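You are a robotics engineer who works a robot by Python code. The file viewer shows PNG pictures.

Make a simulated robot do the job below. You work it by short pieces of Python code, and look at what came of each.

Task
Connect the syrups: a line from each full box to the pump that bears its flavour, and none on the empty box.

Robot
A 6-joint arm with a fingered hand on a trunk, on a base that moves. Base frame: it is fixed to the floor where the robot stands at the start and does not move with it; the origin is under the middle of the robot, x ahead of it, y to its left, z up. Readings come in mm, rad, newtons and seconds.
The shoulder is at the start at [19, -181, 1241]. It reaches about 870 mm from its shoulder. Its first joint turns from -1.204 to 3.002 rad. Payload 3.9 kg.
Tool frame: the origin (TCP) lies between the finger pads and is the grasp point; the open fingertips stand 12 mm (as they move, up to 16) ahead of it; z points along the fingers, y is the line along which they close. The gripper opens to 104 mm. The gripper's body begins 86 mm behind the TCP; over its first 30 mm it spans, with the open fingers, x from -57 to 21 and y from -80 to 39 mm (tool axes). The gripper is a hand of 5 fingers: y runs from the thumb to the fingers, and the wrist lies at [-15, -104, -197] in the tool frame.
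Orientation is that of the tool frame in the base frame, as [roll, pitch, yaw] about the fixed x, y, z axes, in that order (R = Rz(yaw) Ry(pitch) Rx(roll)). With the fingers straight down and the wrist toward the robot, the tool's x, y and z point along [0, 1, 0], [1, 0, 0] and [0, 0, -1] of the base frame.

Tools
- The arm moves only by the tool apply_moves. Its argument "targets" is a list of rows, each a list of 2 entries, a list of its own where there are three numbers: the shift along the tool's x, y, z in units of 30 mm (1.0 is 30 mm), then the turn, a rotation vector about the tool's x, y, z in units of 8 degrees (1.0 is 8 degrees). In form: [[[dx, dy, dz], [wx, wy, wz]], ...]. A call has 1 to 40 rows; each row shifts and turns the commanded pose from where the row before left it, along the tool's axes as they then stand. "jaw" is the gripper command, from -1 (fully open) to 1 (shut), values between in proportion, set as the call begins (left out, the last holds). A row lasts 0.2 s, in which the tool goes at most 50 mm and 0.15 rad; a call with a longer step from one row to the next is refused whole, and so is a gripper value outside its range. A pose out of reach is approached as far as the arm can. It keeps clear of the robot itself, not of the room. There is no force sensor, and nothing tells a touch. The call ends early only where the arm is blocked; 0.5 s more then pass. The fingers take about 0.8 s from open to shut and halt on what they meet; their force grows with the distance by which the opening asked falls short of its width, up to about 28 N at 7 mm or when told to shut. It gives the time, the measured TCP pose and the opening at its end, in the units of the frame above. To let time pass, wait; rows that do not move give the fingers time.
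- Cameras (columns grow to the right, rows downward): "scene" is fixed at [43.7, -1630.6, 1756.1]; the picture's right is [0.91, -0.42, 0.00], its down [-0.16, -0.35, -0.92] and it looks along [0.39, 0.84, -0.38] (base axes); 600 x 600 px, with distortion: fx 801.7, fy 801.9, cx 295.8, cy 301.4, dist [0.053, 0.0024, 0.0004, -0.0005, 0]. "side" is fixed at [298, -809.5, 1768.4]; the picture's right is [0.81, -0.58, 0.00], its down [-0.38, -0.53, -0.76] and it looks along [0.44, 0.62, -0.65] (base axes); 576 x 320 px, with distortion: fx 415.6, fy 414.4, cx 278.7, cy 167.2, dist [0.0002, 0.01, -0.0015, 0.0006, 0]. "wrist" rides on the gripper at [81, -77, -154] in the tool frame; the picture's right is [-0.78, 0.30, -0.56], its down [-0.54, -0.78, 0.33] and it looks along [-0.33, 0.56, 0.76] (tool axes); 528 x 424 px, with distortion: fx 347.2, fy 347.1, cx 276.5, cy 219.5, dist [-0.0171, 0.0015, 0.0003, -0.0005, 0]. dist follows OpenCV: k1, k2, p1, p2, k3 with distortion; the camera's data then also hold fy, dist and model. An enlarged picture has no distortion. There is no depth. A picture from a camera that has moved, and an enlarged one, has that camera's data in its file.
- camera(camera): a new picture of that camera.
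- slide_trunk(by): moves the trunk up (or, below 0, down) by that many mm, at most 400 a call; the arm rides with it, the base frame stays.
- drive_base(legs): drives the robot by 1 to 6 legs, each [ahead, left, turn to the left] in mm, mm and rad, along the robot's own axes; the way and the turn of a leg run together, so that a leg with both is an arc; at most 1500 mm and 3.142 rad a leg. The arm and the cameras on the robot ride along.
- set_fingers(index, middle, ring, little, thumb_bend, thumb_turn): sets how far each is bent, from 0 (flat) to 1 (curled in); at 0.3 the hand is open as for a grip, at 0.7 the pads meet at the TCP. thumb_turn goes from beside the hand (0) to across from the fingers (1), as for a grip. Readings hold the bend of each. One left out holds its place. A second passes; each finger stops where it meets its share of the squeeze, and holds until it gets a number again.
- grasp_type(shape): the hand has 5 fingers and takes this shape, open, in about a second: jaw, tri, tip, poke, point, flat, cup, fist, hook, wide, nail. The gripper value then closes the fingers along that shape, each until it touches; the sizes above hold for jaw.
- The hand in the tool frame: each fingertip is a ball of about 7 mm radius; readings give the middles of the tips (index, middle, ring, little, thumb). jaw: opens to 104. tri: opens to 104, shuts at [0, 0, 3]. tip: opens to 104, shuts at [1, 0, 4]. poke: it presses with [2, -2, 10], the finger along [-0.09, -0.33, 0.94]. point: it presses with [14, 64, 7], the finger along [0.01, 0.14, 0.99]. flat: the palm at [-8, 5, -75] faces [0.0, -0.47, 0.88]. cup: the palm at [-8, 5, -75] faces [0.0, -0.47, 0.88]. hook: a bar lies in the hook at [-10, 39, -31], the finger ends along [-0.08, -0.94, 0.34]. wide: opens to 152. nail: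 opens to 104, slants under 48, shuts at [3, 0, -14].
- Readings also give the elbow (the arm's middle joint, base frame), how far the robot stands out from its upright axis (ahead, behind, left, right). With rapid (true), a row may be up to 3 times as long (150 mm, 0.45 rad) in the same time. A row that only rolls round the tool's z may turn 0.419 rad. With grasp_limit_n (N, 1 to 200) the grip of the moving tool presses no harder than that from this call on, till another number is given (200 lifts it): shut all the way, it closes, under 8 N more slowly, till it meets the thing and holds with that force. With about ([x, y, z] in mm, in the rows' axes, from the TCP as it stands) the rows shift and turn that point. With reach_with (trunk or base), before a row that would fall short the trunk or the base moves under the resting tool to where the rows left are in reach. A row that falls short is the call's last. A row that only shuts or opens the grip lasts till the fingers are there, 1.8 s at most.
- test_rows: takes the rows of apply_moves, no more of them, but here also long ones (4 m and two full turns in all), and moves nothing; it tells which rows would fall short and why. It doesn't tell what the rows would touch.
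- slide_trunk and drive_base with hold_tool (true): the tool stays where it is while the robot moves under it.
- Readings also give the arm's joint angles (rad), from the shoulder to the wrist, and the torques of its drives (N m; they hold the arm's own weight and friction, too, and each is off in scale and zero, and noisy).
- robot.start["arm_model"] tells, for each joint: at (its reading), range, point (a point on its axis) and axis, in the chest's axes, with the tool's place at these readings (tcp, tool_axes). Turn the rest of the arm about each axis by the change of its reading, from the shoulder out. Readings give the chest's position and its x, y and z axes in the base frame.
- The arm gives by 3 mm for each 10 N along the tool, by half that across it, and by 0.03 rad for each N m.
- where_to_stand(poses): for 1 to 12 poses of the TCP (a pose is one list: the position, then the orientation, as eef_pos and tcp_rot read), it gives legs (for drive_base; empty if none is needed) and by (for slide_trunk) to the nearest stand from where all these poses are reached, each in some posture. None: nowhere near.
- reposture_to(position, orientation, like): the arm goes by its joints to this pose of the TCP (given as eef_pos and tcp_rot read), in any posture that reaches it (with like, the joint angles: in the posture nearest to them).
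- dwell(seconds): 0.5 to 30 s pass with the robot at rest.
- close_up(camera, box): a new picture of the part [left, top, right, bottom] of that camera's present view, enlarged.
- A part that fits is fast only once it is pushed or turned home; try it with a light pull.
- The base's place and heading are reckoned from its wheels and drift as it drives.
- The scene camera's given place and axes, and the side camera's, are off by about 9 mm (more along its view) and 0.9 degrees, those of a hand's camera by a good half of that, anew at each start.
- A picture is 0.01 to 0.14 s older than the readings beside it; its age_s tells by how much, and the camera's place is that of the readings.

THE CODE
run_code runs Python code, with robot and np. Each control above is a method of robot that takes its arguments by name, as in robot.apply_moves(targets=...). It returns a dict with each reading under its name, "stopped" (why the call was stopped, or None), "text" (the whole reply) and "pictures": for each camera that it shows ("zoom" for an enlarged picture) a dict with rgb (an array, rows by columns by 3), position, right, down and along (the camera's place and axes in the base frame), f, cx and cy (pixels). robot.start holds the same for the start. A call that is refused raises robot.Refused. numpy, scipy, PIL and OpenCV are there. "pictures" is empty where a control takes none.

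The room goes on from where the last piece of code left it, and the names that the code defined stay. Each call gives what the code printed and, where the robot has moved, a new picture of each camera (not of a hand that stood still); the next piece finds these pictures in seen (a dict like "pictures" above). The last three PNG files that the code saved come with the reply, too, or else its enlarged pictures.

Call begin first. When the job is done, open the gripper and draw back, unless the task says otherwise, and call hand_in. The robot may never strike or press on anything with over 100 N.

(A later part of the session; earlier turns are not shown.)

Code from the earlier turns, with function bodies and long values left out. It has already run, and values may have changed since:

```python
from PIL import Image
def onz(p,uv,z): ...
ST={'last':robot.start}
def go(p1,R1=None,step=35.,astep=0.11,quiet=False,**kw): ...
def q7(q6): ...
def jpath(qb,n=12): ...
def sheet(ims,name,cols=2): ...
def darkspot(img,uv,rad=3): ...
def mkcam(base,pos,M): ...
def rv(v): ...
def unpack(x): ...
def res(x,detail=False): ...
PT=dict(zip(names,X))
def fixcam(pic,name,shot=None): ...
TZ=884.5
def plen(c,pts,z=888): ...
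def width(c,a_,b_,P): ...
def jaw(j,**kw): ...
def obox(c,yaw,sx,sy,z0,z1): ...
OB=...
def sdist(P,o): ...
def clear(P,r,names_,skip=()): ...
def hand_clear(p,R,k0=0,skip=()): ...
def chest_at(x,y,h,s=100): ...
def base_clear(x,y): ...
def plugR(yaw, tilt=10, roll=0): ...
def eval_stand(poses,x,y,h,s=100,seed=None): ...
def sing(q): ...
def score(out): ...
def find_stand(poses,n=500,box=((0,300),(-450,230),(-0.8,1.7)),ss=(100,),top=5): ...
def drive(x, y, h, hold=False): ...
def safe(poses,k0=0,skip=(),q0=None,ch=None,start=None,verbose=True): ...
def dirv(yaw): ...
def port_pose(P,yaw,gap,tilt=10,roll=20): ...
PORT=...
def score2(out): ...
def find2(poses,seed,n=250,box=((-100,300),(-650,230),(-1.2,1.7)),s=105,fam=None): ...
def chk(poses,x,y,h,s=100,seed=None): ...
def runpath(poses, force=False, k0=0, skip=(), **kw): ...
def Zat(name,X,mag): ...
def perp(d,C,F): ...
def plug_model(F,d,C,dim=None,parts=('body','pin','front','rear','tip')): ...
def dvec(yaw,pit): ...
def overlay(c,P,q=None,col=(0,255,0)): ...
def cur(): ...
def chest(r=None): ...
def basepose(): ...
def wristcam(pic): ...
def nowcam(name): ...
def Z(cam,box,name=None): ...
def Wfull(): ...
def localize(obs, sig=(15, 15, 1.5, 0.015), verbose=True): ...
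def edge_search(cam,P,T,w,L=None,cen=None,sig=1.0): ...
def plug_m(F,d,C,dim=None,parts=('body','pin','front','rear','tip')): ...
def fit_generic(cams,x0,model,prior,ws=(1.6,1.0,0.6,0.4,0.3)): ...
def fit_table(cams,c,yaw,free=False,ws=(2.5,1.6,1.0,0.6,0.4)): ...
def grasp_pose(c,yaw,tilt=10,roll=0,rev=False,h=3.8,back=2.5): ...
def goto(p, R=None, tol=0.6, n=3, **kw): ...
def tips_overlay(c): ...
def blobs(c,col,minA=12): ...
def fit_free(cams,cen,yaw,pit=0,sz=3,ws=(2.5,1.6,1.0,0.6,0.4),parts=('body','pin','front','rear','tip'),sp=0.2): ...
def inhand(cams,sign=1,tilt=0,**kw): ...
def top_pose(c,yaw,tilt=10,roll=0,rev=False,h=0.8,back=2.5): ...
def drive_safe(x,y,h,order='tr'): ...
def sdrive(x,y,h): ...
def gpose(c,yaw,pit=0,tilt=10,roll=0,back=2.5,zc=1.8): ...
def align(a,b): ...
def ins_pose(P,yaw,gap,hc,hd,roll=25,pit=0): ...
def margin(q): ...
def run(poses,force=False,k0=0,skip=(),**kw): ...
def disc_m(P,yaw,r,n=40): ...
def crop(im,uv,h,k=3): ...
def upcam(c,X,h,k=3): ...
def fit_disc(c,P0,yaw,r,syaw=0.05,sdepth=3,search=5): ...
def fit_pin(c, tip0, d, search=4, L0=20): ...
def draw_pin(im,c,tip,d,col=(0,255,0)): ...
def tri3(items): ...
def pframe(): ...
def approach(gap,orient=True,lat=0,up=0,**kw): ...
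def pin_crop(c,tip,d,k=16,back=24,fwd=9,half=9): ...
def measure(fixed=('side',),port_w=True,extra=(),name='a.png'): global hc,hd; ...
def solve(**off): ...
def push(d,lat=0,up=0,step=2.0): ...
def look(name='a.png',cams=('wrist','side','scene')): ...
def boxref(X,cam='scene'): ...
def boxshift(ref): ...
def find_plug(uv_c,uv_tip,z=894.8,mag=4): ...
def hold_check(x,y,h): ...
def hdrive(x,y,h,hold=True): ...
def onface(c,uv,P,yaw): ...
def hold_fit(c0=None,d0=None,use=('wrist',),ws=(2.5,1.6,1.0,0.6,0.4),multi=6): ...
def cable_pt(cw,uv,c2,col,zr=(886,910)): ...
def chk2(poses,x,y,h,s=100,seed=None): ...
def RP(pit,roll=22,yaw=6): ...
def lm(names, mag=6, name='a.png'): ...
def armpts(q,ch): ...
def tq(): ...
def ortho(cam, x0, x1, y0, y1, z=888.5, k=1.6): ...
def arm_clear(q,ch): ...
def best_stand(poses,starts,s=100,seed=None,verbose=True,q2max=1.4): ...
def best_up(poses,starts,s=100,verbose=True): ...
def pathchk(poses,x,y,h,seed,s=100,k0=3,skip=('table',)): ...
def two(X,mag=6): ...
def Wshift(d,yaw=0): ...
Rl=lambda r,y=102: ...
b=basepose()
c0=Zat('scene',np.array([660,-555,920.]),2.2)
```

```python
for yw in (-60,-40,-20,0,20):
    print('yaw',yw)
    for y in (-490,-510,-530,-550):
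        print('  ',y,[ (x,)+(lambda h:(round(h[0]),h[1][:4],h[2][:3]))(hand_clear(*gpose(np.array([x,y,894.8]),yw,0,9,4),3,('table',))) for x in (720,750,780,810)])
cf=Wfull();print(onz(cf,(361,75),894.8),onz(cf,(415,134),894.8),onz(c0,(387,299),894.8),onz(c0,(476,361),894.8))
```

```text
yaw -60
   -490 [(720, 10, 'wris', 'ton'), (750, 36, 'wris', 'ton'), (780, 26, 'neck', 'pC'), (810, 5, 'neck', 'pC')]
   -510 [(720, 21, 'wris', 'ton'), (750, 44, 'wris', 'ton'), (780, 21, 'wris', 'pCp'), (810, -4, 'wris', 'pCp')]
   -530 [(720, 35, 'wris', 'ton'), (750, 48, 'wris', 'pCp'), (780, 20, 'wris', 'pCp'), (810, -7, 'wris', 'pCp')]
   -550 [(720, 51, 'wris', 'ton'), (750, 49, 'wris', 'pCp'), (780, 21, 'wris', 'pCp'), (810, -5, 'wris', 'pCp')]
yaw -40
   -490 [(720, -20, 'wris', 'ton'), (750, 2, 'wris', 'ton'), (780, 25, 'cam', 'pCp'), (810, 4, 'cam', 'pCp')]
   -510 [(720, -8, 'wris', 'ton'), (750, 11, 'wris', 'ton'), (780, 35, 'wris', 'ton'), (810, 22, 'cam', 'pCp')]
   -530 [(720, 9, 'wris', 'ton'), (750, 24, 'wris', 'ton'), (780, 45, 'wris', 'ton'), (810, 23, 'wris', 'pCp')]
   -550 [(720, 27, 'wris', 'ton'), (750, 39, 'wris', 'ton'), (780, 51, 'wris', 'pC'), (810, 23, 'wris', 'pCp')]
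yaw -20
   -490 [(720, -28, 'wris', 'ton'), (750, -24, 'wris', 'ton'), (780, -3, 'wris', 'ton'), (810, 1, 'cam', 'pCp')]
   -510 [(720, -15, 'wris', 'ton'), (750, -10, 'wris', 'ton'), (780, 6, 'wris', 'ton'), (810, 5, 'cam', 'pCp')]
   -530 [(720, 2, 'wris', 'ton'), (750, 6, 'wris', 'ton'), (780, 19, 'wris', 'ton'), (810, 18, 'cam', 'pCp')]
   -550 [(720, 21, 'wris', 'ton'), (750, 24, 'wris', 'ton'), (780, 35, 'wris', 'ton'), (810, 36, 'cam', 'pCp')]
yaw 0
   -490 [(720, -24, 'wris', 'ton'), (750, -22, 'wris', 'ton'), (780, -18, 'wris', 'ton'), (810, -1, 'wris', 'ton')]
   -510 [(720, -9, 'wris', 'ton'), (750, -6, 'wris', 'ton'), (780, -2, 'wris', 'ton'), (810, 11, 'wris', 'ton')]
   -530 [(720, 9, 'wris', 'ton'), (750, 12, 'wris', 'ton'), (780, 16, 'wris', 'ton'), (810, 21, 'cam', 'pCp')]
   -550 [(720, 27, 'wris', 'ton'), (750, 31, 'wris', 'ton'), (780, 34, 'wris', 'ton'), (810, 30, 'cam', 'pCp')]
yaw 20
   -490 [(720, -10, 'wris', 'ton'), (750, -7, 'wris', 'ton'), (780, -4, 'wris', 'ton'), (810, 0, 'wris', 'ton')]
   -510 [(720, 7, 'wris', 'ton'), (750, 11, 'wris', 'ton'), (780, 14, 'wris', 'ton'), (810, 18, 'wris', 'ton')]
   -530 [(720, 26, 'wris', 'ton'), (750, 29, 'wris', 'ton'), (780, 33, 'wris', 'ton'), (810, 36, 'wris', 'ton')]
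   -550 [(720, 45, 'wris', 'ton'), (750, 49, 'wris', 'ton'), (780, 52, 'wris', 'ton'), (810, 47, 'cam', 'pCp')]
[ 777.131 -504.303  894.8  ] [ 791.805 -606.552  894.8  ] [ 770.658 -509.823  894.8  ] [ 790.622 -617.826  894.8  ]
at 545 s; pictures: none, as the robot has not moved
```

```python
for c,yw in [((775,-512),-62),((775,-520),-40),((780,-535),-20),((810,-615),10)]:
    ps=[gpose(np.r_[c,894.8],yw,0,9,4)];print(c,yw,hand_clear(*ps[0],3,('table',)))
    best_stand(ps,[(160,-450,0.2),(150,-600,0.6),(200,-300,-0.2)],seed=q7([0.6,0.4,1.0,0.0,-1.6,2.5]))
```

```text
(775, -512) -62 (22.3, 'wrist', 'pCpipe')
  score 0.21 stand (160,-332,0.44) [[0.2, 245.6, -275.0, -0.1], [0.1, 176.5, -260.8, 0.3]]
       [ 1.02  0.21  0.23 -0.16 -1.79  2.95] (7.3, 'fore', 'tonic') 7
(775, -520) -40 (35.7, 'wrist', 'tonic')
  score -0.18 stand (169,-595,0.70) [[-0.2, 215.4, -535.8, 0.3], [-0.3, 225.9, -268.2, -0.2]]
       [ 1.08  0.04  0.14 -0.23 -1.76  3.  ] (-6.2, 'fore', 'tonic') 0
(780, -535) -20 (23.1, 'wrist', 'tonic')
  score -0.40 stand (231,-436,0.47) [[-0.4, 224.5, -466.6, 0.4], [-0.4, 192.3, -448.4, 0.4]]
       [ 0.43  0.01  1.27 -0.52 -2.    2.29] (-13.9, 'fore', 'tonic') 124
(810, -615) 10 (20.8, 'pipM', 'cups')
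  score 1.30 stand (160,-450,0.37) [[1.3, 150.0, -600.0, 0.6], [1.3, 170.8, -318.1, 0.2]]
       [ 0.59  0.11  1.   -0.5  -1.53  1.77] (71.8, 'fore', 'tonic') 98
at 545 s; pictures: none, as the robot has not moved
```

```python
ok=runpath([(np.array([490,-542,915.]),plugR(98,0,0)),(np.array([525,-545,908.]),plugR(90,0,0))],k0=3)
c0=Zat('scene',np.array([690,-555,900.]),2.4)
ok=runpath([(np.array([500,-550,908.]),plugR(86,0,0)),(np.array([475,-553,905.]),plugR(84,0,0))],k0=3)
c1=Zat('scene',np.array([690,-555,900.]),2.4)
sheet([c0['rgb'],c1['rgb']],'a.png',2)
```

```text
[ 525. -545.  908.] err 0.0 marg 0.19 sing 136 [ 0.31 -0.06  1.55 -0.2  -1.23  0.23] (33.5, 'thumb', 'table') (134.0, 'fore', 'tonic')
t 546.1 pos [ 504.9 -551.4  907.2] rot [ 3.138 -0.004  1.587] w 0.2 stop None
   err [1.638 0.421 0.223] [0.314, -0.063, 0.0, 1.553, -0.199, -1.23, 0.222]
[ 475. -553.  905.] err 0.0 marg 0.14 sing 131 [ 0.17 -0.11  1.72 -0.3  -1.27  0.31] (33.5, 'pipI', 'table') (162.0, 'fore', 'tonic')
t 547.0 pos [ 451.9 -561.8  904. ] rot [3.137 0.002 1.476] w 0.2 stop None
   err [-1.482 -1.346  0.023] [0.168, -0.119, 0.0, 1.726, -0.321, -1.271, 0.305]
at 547 s; pictures: scene, wrist, side, a.png
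```

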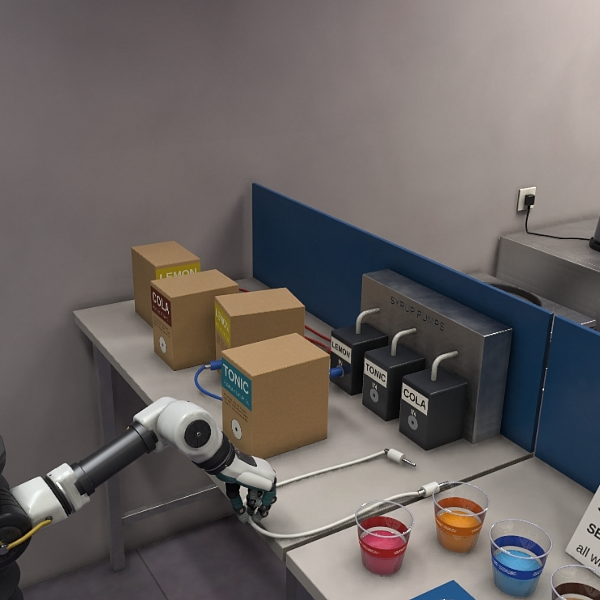

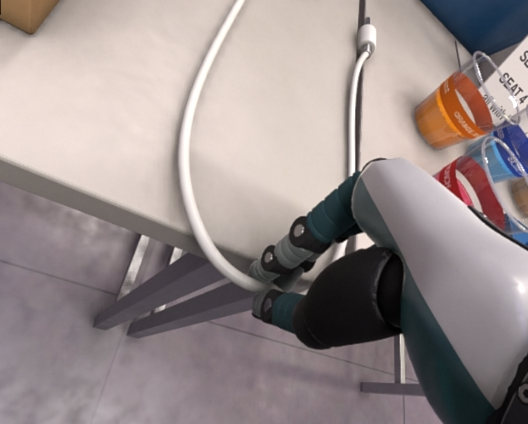

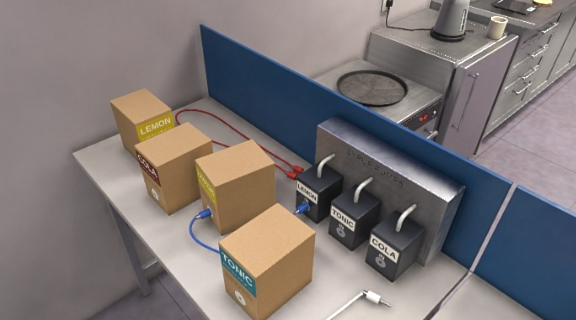

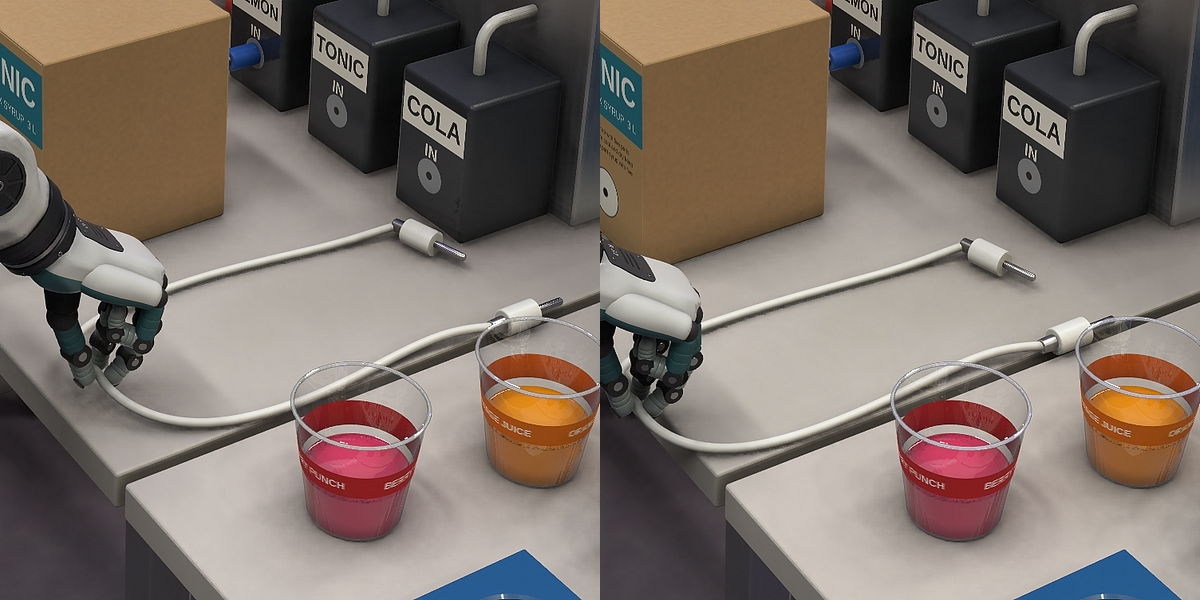

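```python
ok=runpath([(np.array([482,-548,900.]),plugR(88,0,0))],k0=3)
jaw(0.3)
p,R=cur()
ok=runpath([(p+[0,0,50],R),(np.array([600,-560,1030.]),plugR(110,3,0)),(np.array([730,-540,1020.]),plugR(120,3,0))],k0=3)
cf=Wfull();Image.fromarray(cf['rgb']).resize((1056,848),Image.LANCZOS).save('a.png')
c0=Zat('scene',np.array([690,-555,900.]),2.4);Image.fromarray(ortho(c0,430,950,-760,-340,z=890,k=1.7)).save('b.png')
```

```text
[ 482. -548.  900.] err 0.0 marg 0.15 sing 131 [ 0.18 -0.09  1.69 -0.25 -1.25  0.25] (28.5, 'pipI', 'table') (167.4, 'fore', 'tonic')
t 547.7 pos [ 461.9 -553.8  898.8] rot [3.139 0.005 1.544] w 0.2 stop None
   err [ 1.613  1.534 -0.177] [0.188, -0.108, 0.0, 1.689, -0.272, -1.246, 0.246]
jaw 0.3 w 37.3 [0.56, 0.56, 0.95, 0.96, 0.56, 1.0] [[8.9, 24.3, 4.4], [-9.2, 25.7, 4.1], [-25.8, -7.8, -56.0], [-35.9, -7.7, -62.2], [0.2, -28.0, 3.7]]
[ 483. -547.  950.] err 0.0 marg 0.14 sing 128 [ 0.24 -0.11  1.79 -0.27 -1.39  0.21] (44.9, 'pipI', 'table') (166.9, 'fore', 'tonic')
[ 600. -560. 1030.] err 0.0 marg 0.17 sing 130 [ 0.65  0.15  1.46  0.27 -1.47 -0.1 ] (87.2, 'pipM', 'table') (169.4, 'fore', 'tonic')
[ 730. -540. 1020.] err 28.8 marg 0.00 sing 24 [ 1.39  0.13  0.03  0.39 -0.88 -0.57] (98.9, 'pipM', 'pC') (190.1, 'fore', 'tonic')
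NOT RUN
at 549 s; pictures: scene, wrist, side, a.png, b.png
```

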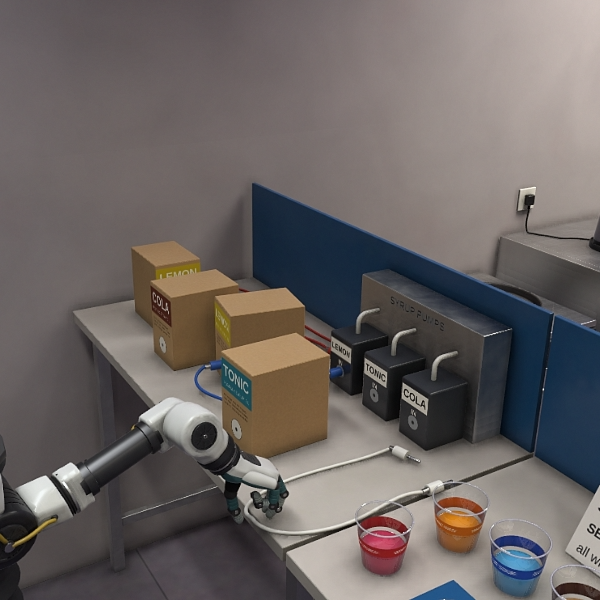

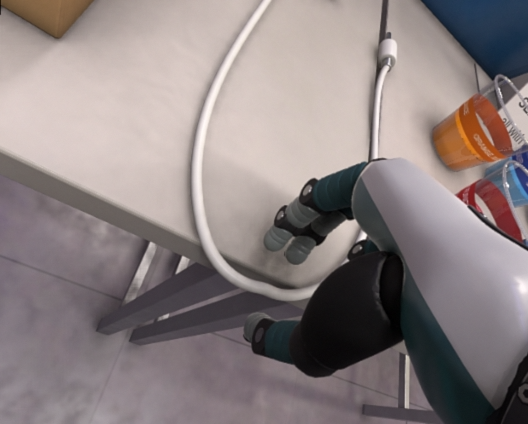

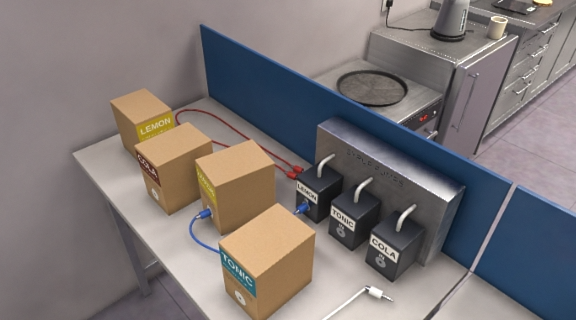

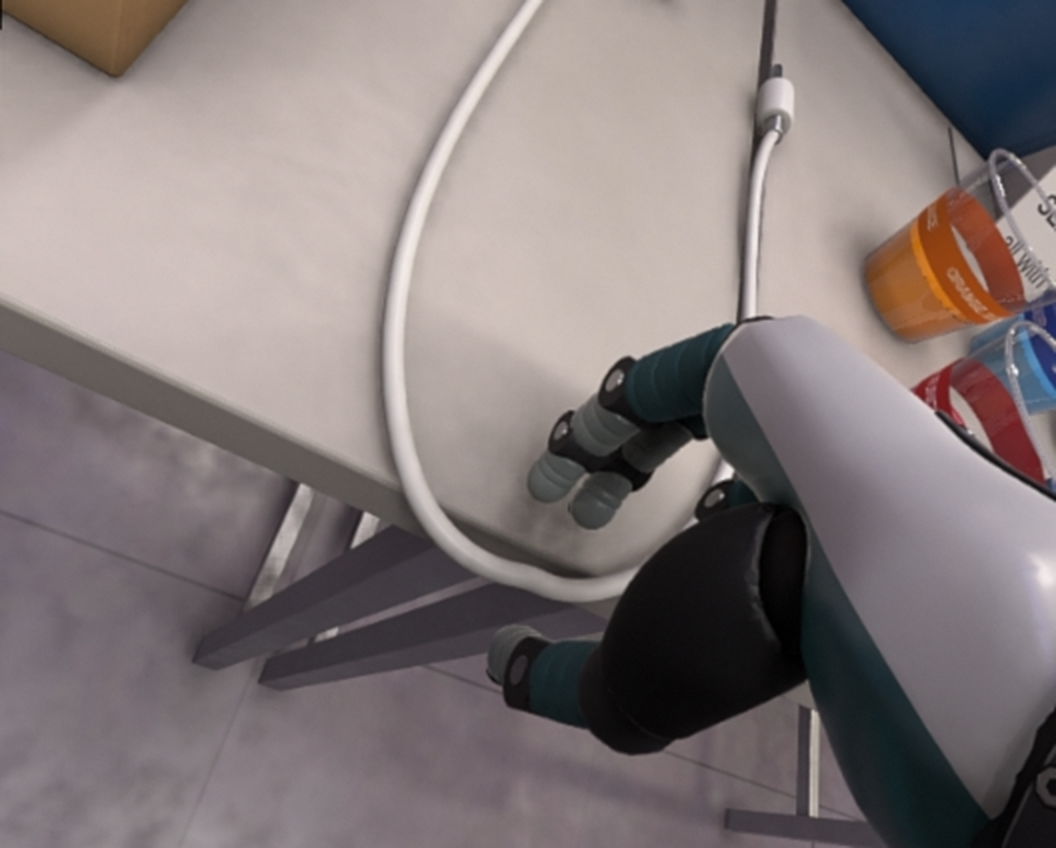

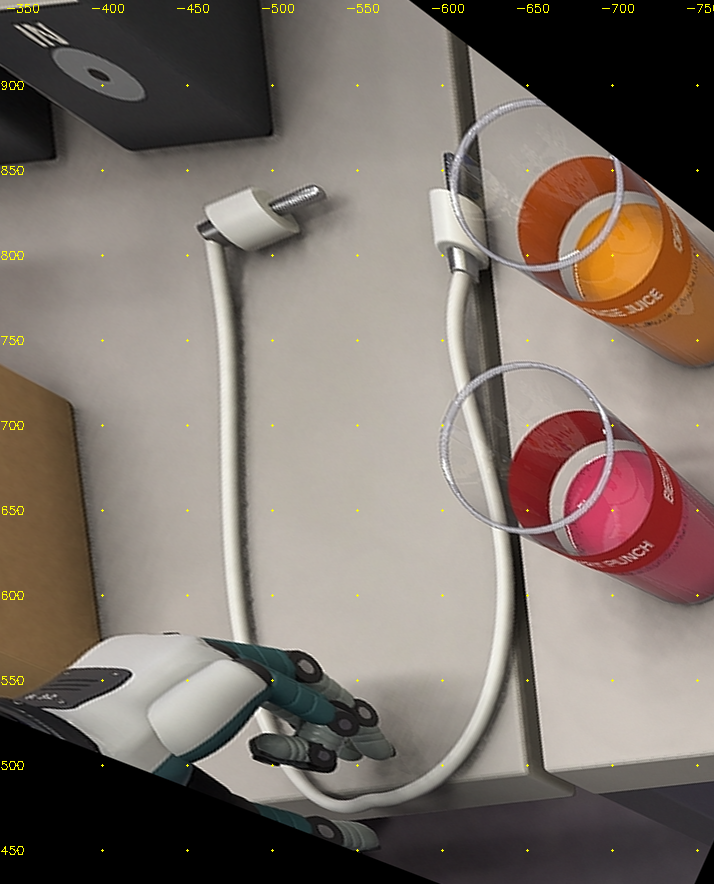

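```python
p,R=cur()
ok=runpath([(p+[0,0,50],R),(np.array([600,-550,1030.]),plugR(110,3,0))],k0=3)
cW1=np.array([815,-495,894.8]);yW1=-70
ps=[grasp_pose(cW1,yW1,8,3,True),grasp_pose([815,-545],15,6,0,True),gpose(np.array([815,-545,894.8]),15,0,8,3)]
print([hand_clear(*x,3,('table',)) for x in ps])
b=best_stand(ps,[(160,-450,0.4),(150,-600,0.7),(200,-550,0.3)],seed=q7([0.6,0.4,1.0,0.0,-1.2,0]))
```

```text
[ 600. -550. 1030.] err 0.0 marg 0.17 sing 130 [ 0.66  0.12  1.45  0.24 -1.47 -0.1 ] (87.2, 'pipM', 'table') (167.4, 'fore', 'tonic')
t 550.6 pos [ 578.  -557.4 1028.9] rot [-3.14  -0.059  1.935] w 37.4 stop None
   err [-0.339 -1.45  -0.077] [0.66, 0.119, 0.0, 1.463, 0.244, -1.485, -0.096]
[(1.0, 'pipM', 'pC'), (12.6, 'mcpL', 'pC'), (32.2, 'cam', 'pCpipe')]
  score -0.07 stand (211,-706,0.57) [[-1.2, 242.7, -436.9, 0.9], [-5.1, 165.6, -572.5, 1.2]]
       [ 0.58 -0.15  1.12 -0.18 -1.09  0.35] (57.0, 'el', 'cups') 113
       [ 1.03  0.12  0.42  0.72 -1.43 -1.42] (106.6, 'fore', 'panel') 11
       [ 0.91 -0.23  0.38 -0.71 -1.54  2.24] (19.1, 'fore', 'tonic') 36
at 551 s; pictures: scene, wrist, side
```

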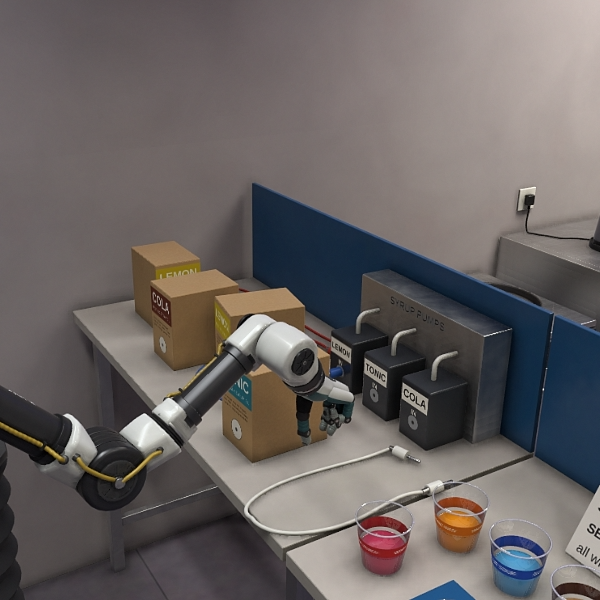

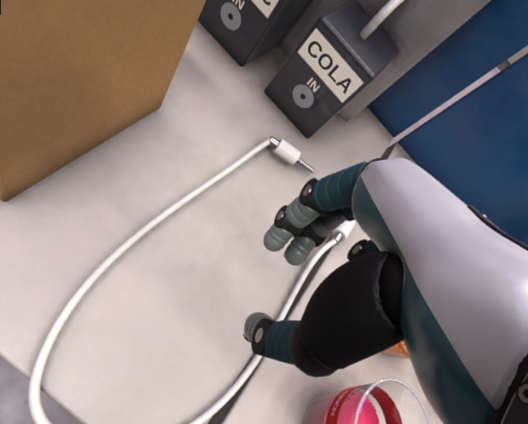

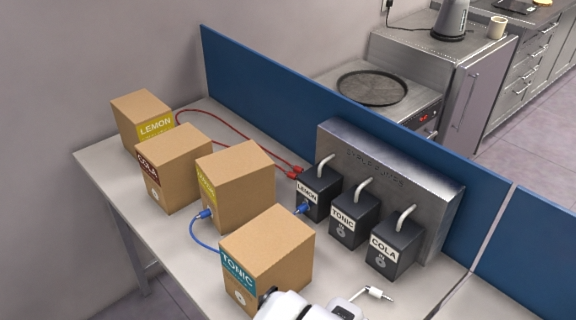

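```python
def portobs(k,mag=4,r=None):
    P0,yw=PORT[k];r=r or (15.05 if k[0]=='p' else 20.1)
    c=Zat('wrist',P0,mag)
    return c
PT['pC']=PORT['pC'][0];PT['pT']=PORT['pT'][0];PT['pL']=PORT['pL'][0]
PT['TbBR']=np.array([719.,-372.5,884.5])
L=lm(['pC','pT','TbBR','TbFR'],3)
```

```text
pC [263.3 213.6] px/mm 2.2
pT [264.5  60.1] px/mm 2.1
TbBR [265.8 213.9] px/mm 2.5
TbFR [ 14.3 212.4] px/mm 3.0
at 551 s; pictures: a.png
```

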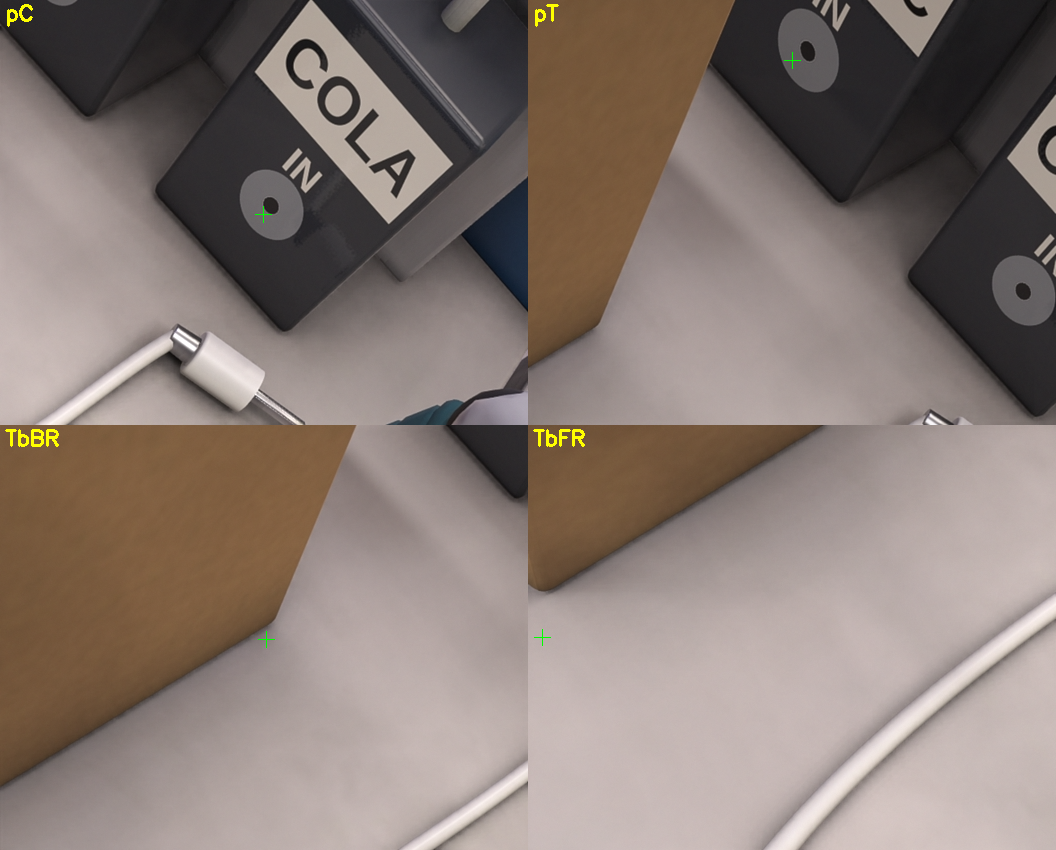

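```python
localize([(L['pC'][0],np.array([271.,205.5]),PT['pC']),(L['pT'][0],np.array([279.5,51]),PT['pT']),(L['TbBR'][0],np.array([274.,198]),PT['TbBR']),(L['TbFR'][0],np.array([15.,168]),PT['TbFR'])],sig=(30,30,3,0.05))
print(cur()[0],basepose())
cW1,yW1,o=fit_table([Zat('scene',cW1,6),Zat('side',cW1,6)],np.array([814,-494,894.8]),-68)
c_,y_,o2=fit_table([Zat('wrist',cW1,5)],cW1,yW1)
sheet(o+o2,'a.png',3)
for yo in (0,-6):
  for roll in (0,-5):
    print(yo,roll,hand_clear(*grasp_pose(cW1,yW1+yo,8,roll,True),3,('table',)))
print(onz(L['pC'][0],(286,331),TZ),OB['pC']['c']+OB['pC']['R']@(OB['pC']['h']*[-1,-1,-1]))
```

```text
loc shift [-2.1 -7.9 -1.6] yaw 1.58 res mm [ 0.   0.6 -0.3  0.4  0.  -1.4  0.2  0.4]
[ 597.516 -559.314 1028.354] [ -60.834 -465.957    0.246]
centre [ 818.3 -492.7  893.6] yaw -68.2 pitch 0.8 dims [10.3 29.5  3.1 29.7] inl [0.89, 0.97]
centre [ 817.2 -491.5  895. ] yaw -67.1 pitch -0.5 dims [10.3 29.5  3.1 29.7] inl [0.96]
0 0 (-1.5, 'pipM', 'pC')
0 -5 (0.4, 'pipM', 'pC')
-6 0 (-1.4, 'pipM', 'pC')
-6 -5 (0.5, 'pipM', 'pC')
[ 879.09  -493.115  884.5  ] [ 874.668 -495.459  884.5  ]
at 551 s; pictures: a.png
```

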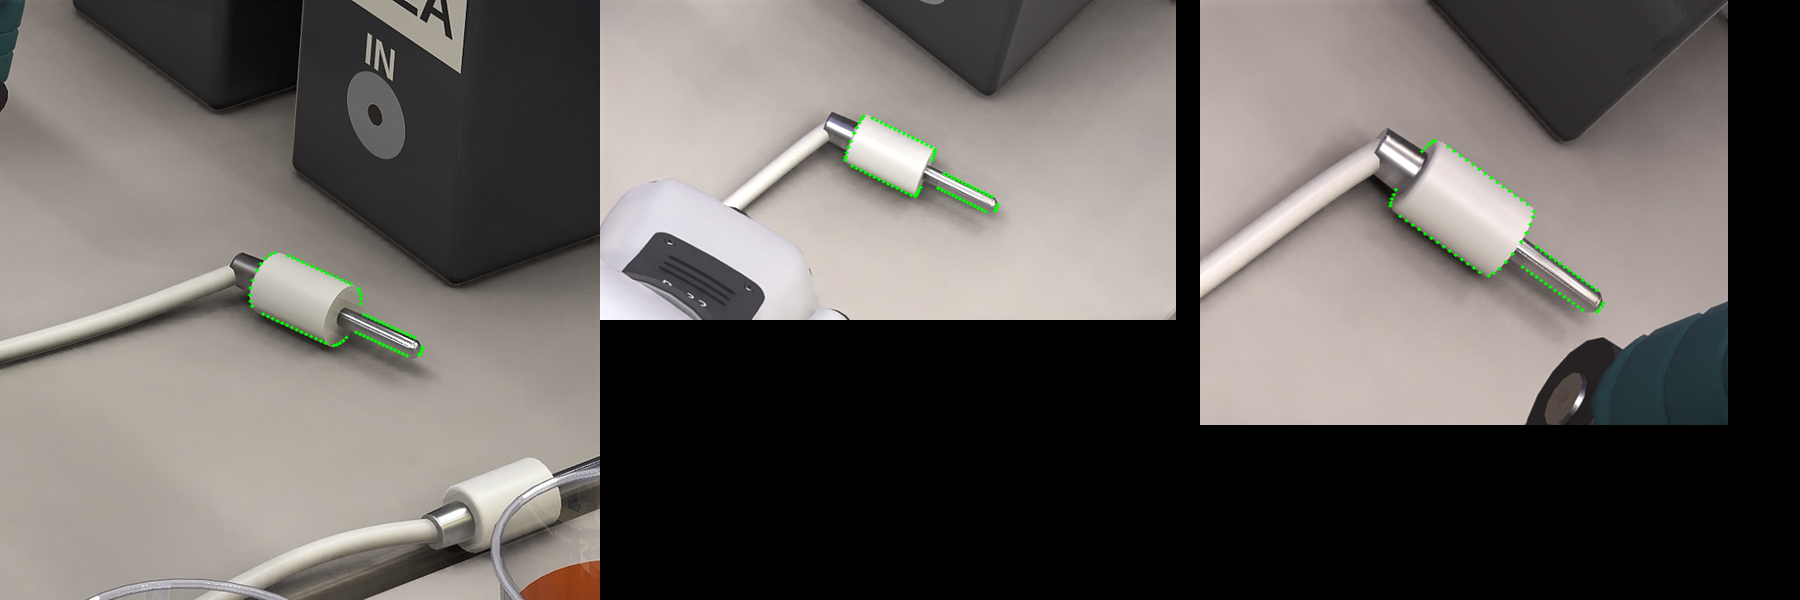

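```python
ps=[grasp_pose(cW1,yW1,6,0,True),grasp_pose([800,-545],-30,4,0,True),grasp_pose([800,-548],12,0,0,True)]
print([hand_clear(*x,3,('table',)) for x in ps])
b=best_stand(ps,[(200,-450,0.3),(200,-600,0.5),(240,-400,0.1)],seed=q7([0.6,0.3,1.0,0.2,-1.2,0]))
ps2=[gpose(np.array([800,-548,894.8]),12,0,8,3)];print(hand_clear(*ps2[0],3,('table',)))
b2=best_stand(ps2,[(200,-450,0.3),(200,-600,0.5),(160,-550,0.9)],seed=q7([0.6,0.1,1.0,-0.4,-1.5,1.9]))
```

```text
[(-1.3, 'pipM', 'pC'), (36.0, 'pipM', 'pC'), (31.3, 'mcpL', 'pC')]
  score 1.30 stand (188,-429,0.37) [[1.3, 149.5, -540.6, 0.7], [1.3, 174.6, -425.8, 0.4]]
       [ 0.39  0.2   1.43  0.31 -1.17 -0.01] (94.8, 'fore', 'tonic') 134
       [ 0.44  0.43  1.33  0.89 -1.36 -0.76] (55.2, 'el', 'cups') 100
       [ 0.76  0.38  0.84  0.92 -1.68 -1.6 ] (102.5, 'el', 'cups') 50
(40.5, 'wrist', 'tonic')
  score 1.06 stand (168,-471,1.09) [[1.1, 122.4, -847.2, 1.8], [0.9, 226.7, -970.6, 1.7]]
       [-0.45  1.09  1.77  0.64 -1.7   2.74] (37.2, 'fore', 'tonic') 38
at 551 s; pictures: none, as the robot has not moved
```

```python
ok=runpath([(np.array([690,-540,1060.]),plugR(112,3,0))],k0=3)
if ok: ok=hdrive(150,-540,0.68)
print(ST['last']['joint angles'])
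if ok:
    ok=runpath([(np.array([790,-500,990.]),plugR(112,6,0))],k0=3)
    L=lm(['pC','pT','TbBR'],3)
```

```text
[ 690. -540. 1060.] err 0.0 marg 0.35 sing 67 [ 1.05  0.1   0.83  0.22 -1.25 -0.19] (130.0, 'pipL', 'cups') (197.5, 'fore', 'tonic')
t 551.7 pos [ 671.5 -539.1 1059.1] rot [-3.138 -0.054  1.936] w 37.4 stop None
   err [ 0.717  0.455 -1.446] [1.051, 0.091, 0.0, 0.833, 0.211, -1.258, -0.18]
hold check err 0.0 marg 0.23 sing 45 base 76 (113.1, 'el', 'cups') [ 0.04  0.68  2.28  0.43 -1.63  0.7 ]
  base [ 144.51 -543.54    0.67] tool [ 686.9 -547.  1060.9] None
[0.063, 0.653, 0.0, 2.292, 0.408, -1.655, 0.672]
[ 790. -500.  990.] err 0.0 marg 0.29 sing 54 [ 0.32  0.43  1.73  0.32 -1.39  0.37] (27.7, 'pipM', 'pC') (69.8, 'el', 'cups')
t 558.2 pos [ 771.1 -499.4  988.7] rot [-3.136 -0.107  1.944] w 37.4 stop None
   err [-0.32   1.716 -1.846] [0.326, 0.415, 0.0, 1.73, 0.312, -1.405, 0.368]
pC [264.1 212.7] px/mm 3.5
pT [266.1 214.2] px/mm 3.2
TbBR [ 52.1 212.3] px/mm 3.5
at 558 s; pictures: scene, wrist, side, a.png
```

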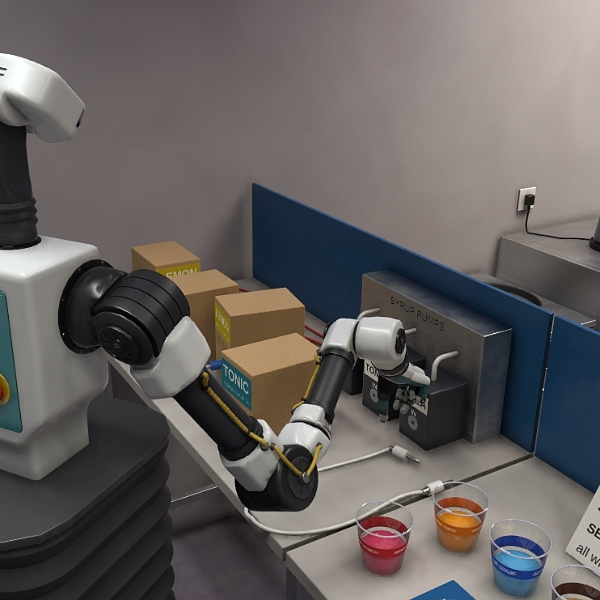

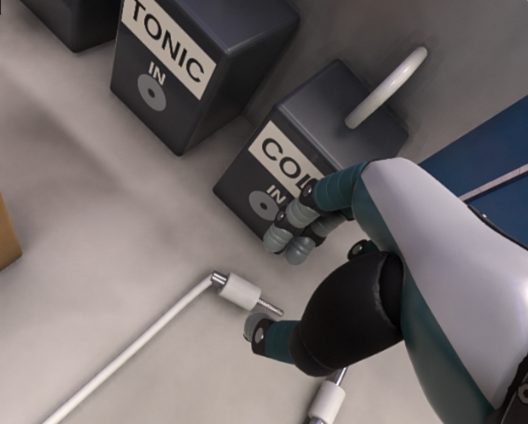

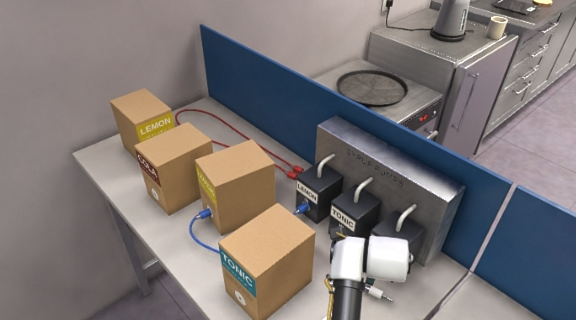

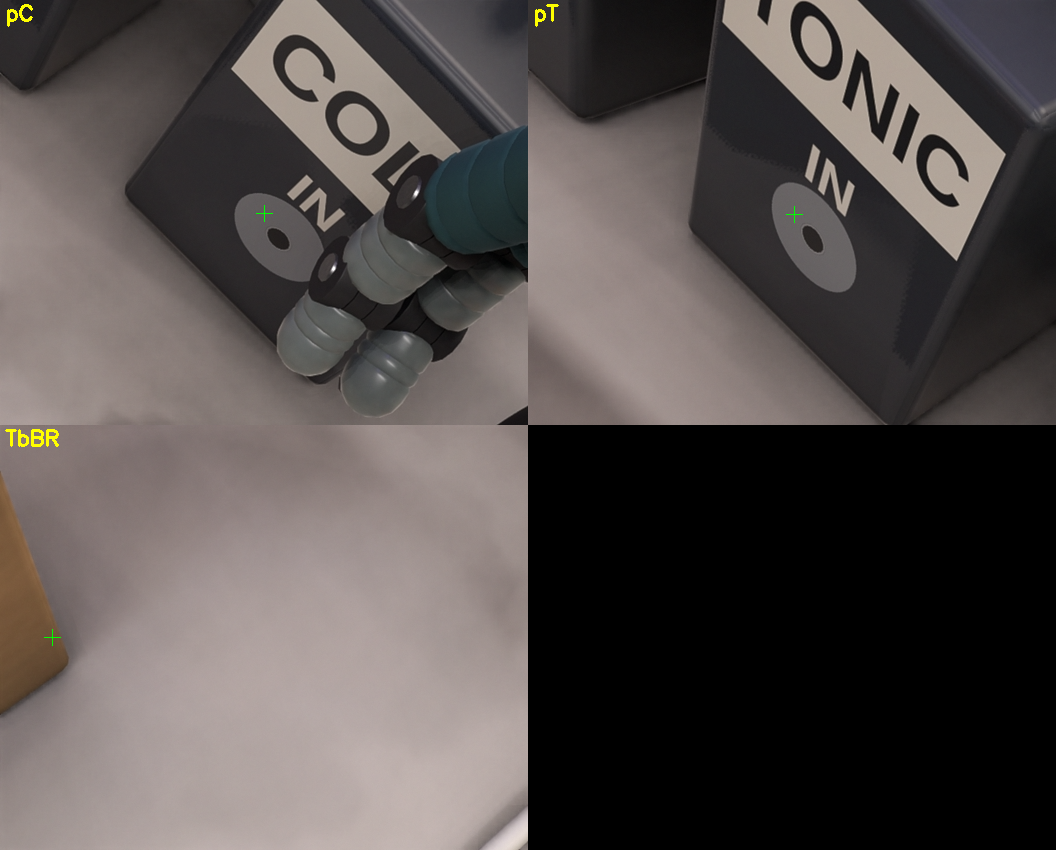

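```python
localize([(L['pC'][0],np.array([278.5,238.5]),PT['pC']),(L['pT'][0],np.array([284.5,239]),PT['pT']),(L['TbBR'][0],np.array([68.,238]),PT['TbBR'])],sig=(30,30,3,0.05))
jaw(0.38)
cW1,yW1,o=fit_table([Zat('wrist',cW1,4)],cW1,yW1)
p,R=grasp_pose(cW1,yW1,5,0,True,h=3.0);p=p-3.5*R[:,1]
print(hand_clear(p,R,3,('table',)))
ok=runpath([(p+[-14,-5,60],R),(p+[-2,-1,22],R)],k0=3,skip=('table',))
cW1,yW1,o=fit_table([Zat('wrist',cW1,3.6)],cW1,yW1)
sheet([o[0],Zat('scene',cW1+[20,0,20],6)['rgb']],'a.png',2)
```

```text
loc shift [2.1 7.5 0.4] yaw 0.57 res mm [ 0.1  0.1 -0.1 -0.1  0.  -0. ]
jaw 0.38 w 29.3 [0.57, 0.58, 0.95, 0.96, 0.59, 1.0] [[9.1, 22.9, 4.3], [-8.1, 24.0, 4.6], [-24.6, -7.0, -55.3], [-35.9, -7.7, -62.2], [-0.4, -23.7, 2.3]]
centre [ 820.3 -491.3  894.9] yaw -68.2 pitch 0.3 dims [10.3 29.5  3.1 29.7] inl [0.89]
(0.1, 'pipM', 'pC')
[ 815. -494.  920.] err 0.0 marg 0.62 sing 132 [ 0.34  0.37  1.48  0.26 -1.18  0.3 ] (2.2, 'pipM', 'pC') (55.3, 'el', 'cups')
t 560.2 pos [ 793.6 -501.9  920.5] rot [ 3.14  -0.089  1.925] w 29.8 stop None
   err [-0.726  0.909  0.566] [0.325, 0.363, 0.0, 1.503, 0.25, -1.187, 0.311]
centre [ 819.9 -491.   895. ] yaw -68.1 pitch -0.0 dims [10.3 29.5  3.1 29.7] inl [0.84]
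at 560 s; pictures: scene, wrist, side, a.png
```

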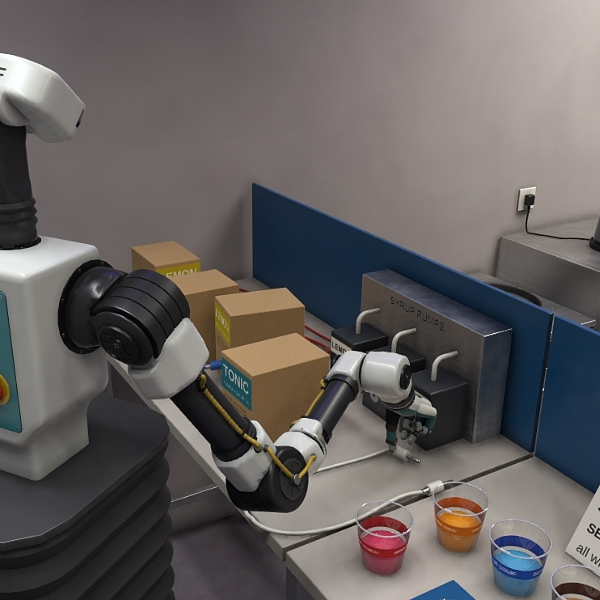

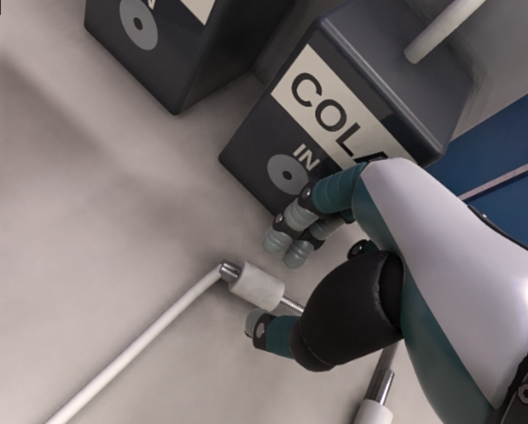

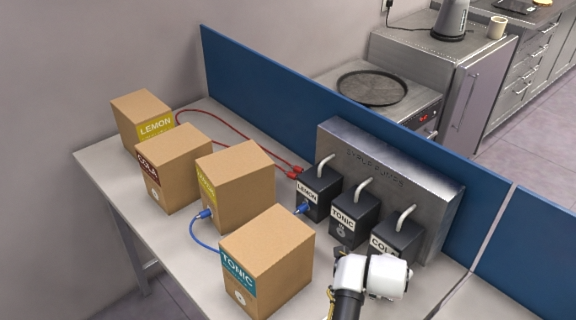

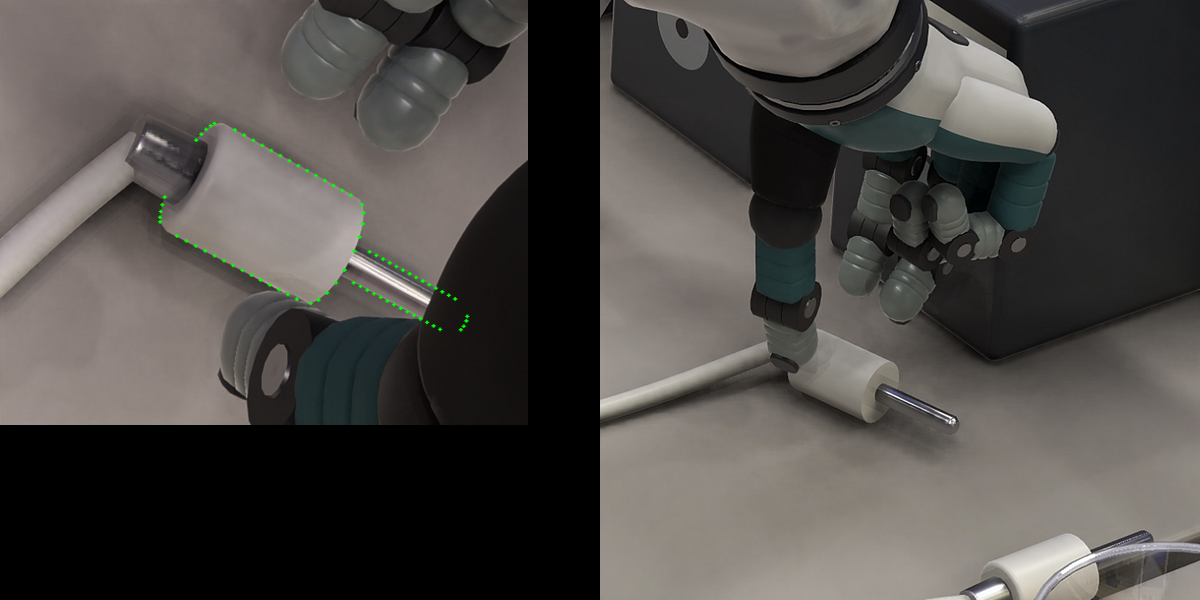

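```python
p,R=grasp_pose(cW1,yW1,5,0,True,h=2.5);p=p-3.5*R[:,1]
t0=np.array(ST['last']['joint torques'])
goto(p,R,step=6,n=2,tol=1.2);print(np.array(ST['last']['joint torques'])-t0,ST['last']['fingertips'])
hc,hd,o=hold_fit(np.array([0,3.,2.5]),np.array([-0.996,0,-0.087]))
sheet([o[0],Zat('scene',cW1+[20,0,20],6)['rgb']],'a.png',2)
```

```text
goto 2 at [ 816.  -493.1  897.5] err [-0.7 -0.8  0.2] [-0.  -0.1  0.5] w 29.8 None
[ 1.3   1.42  0.05  0.14 -0.08  0.47  0.03] [[9.1, 22.9, 4.3], [-9.6, 22.0, 4.0], [-24.6, -7.0, -55.3], [-35.9, -7.7, -62.2], [-0.4, -23.7, 2.3]]
  in tool: centre [0.1 3.6 2.3] tilt -174.2 side -0.7 tip [-44.1   3.1  -2.1] inl [0.68]
at 562 s; pictures: scene, wrist, side, a.png
```

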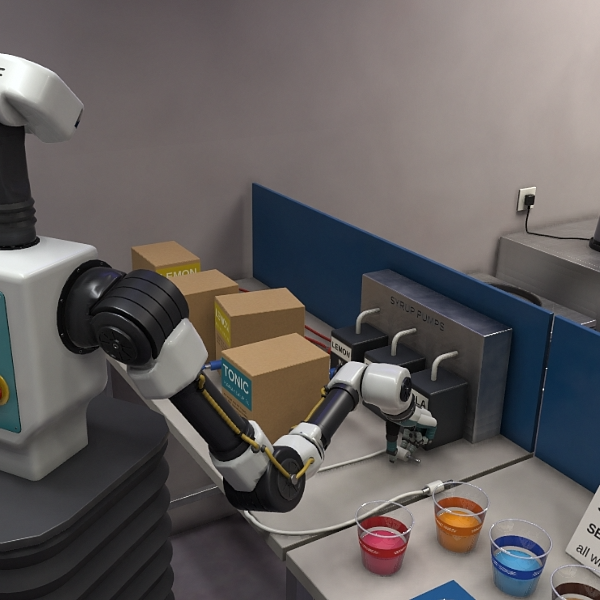

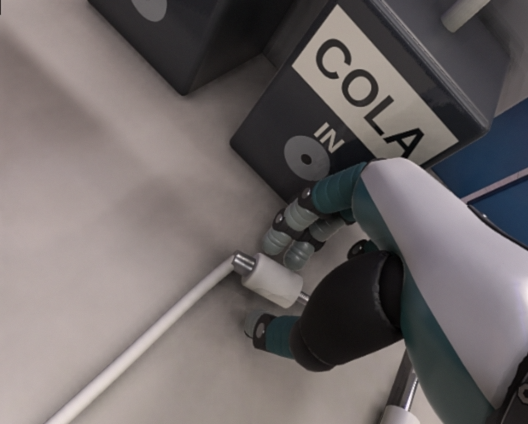

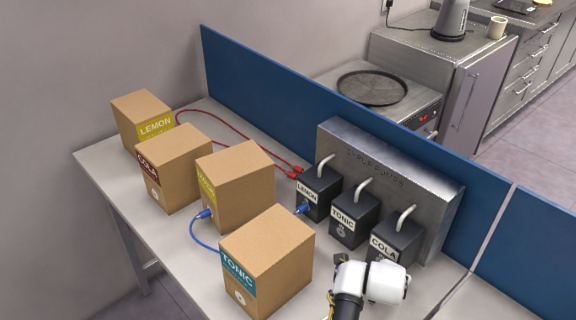

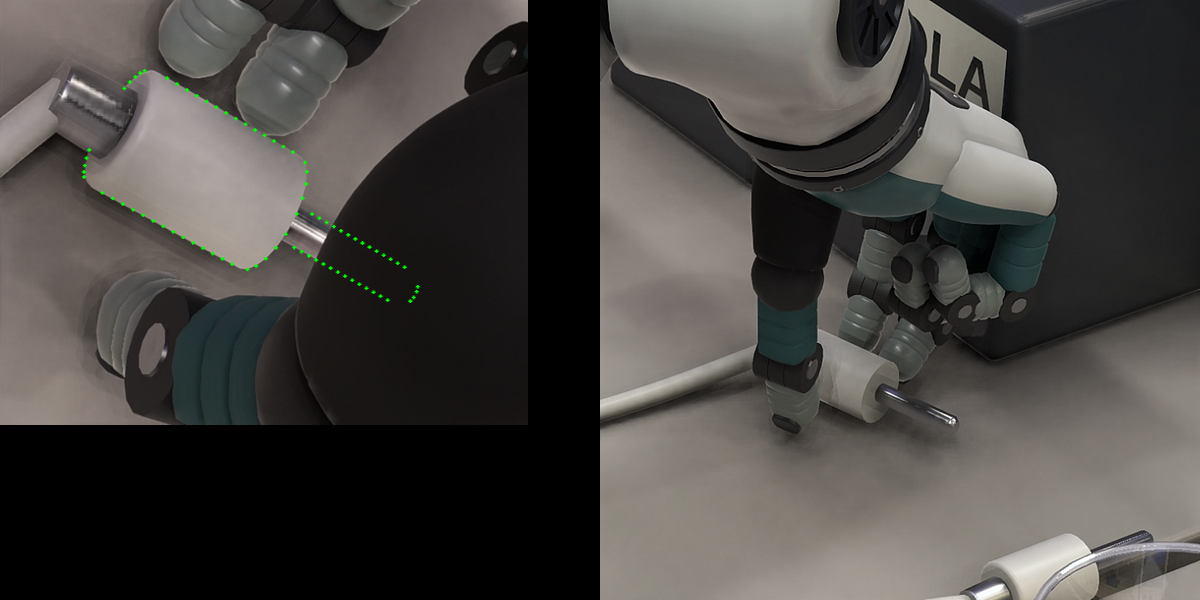

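```python
jaw(1.0,grasp_limit_n=14)
p,R=cur()
go(p+[-6,-3,8],R,step=4,quiet=True);go(p+[-14,-12,22],R,step=8)
hc,hd,o=hold_fit(np.array([0,1.,2.5]),hd)
sheet([o[0],Zat('scene',cur()[0],6)['rgb']],'a.png',2)
```

```text
jaw 1.0 w 15.3 [0.64, 0.64, 0.99, 1.0, 0.64, 1.0] [[9.0, 13.3, 4.0], [-8.9, 15.2, 2.5], [-24.8, -6.8, -60.3], [-35.9, -9.2, -66.9], [0.6, -15.2, 3.4]]
t 566.0 pos [ 781.7 -510.9  920.1] rot [ 3.141 -0.088  1.933] w 15.3 stop None
   err [-0.638  1.621  0.6  ] [0. 0. 0.]
  in tool: centre [0.  0.8 3. ] tilt -171.9 side 1.2 tip [-44.    1.7  -3.2] inl [0.5]
at 566 s; pictures: scene, wrist, side, a.png
```

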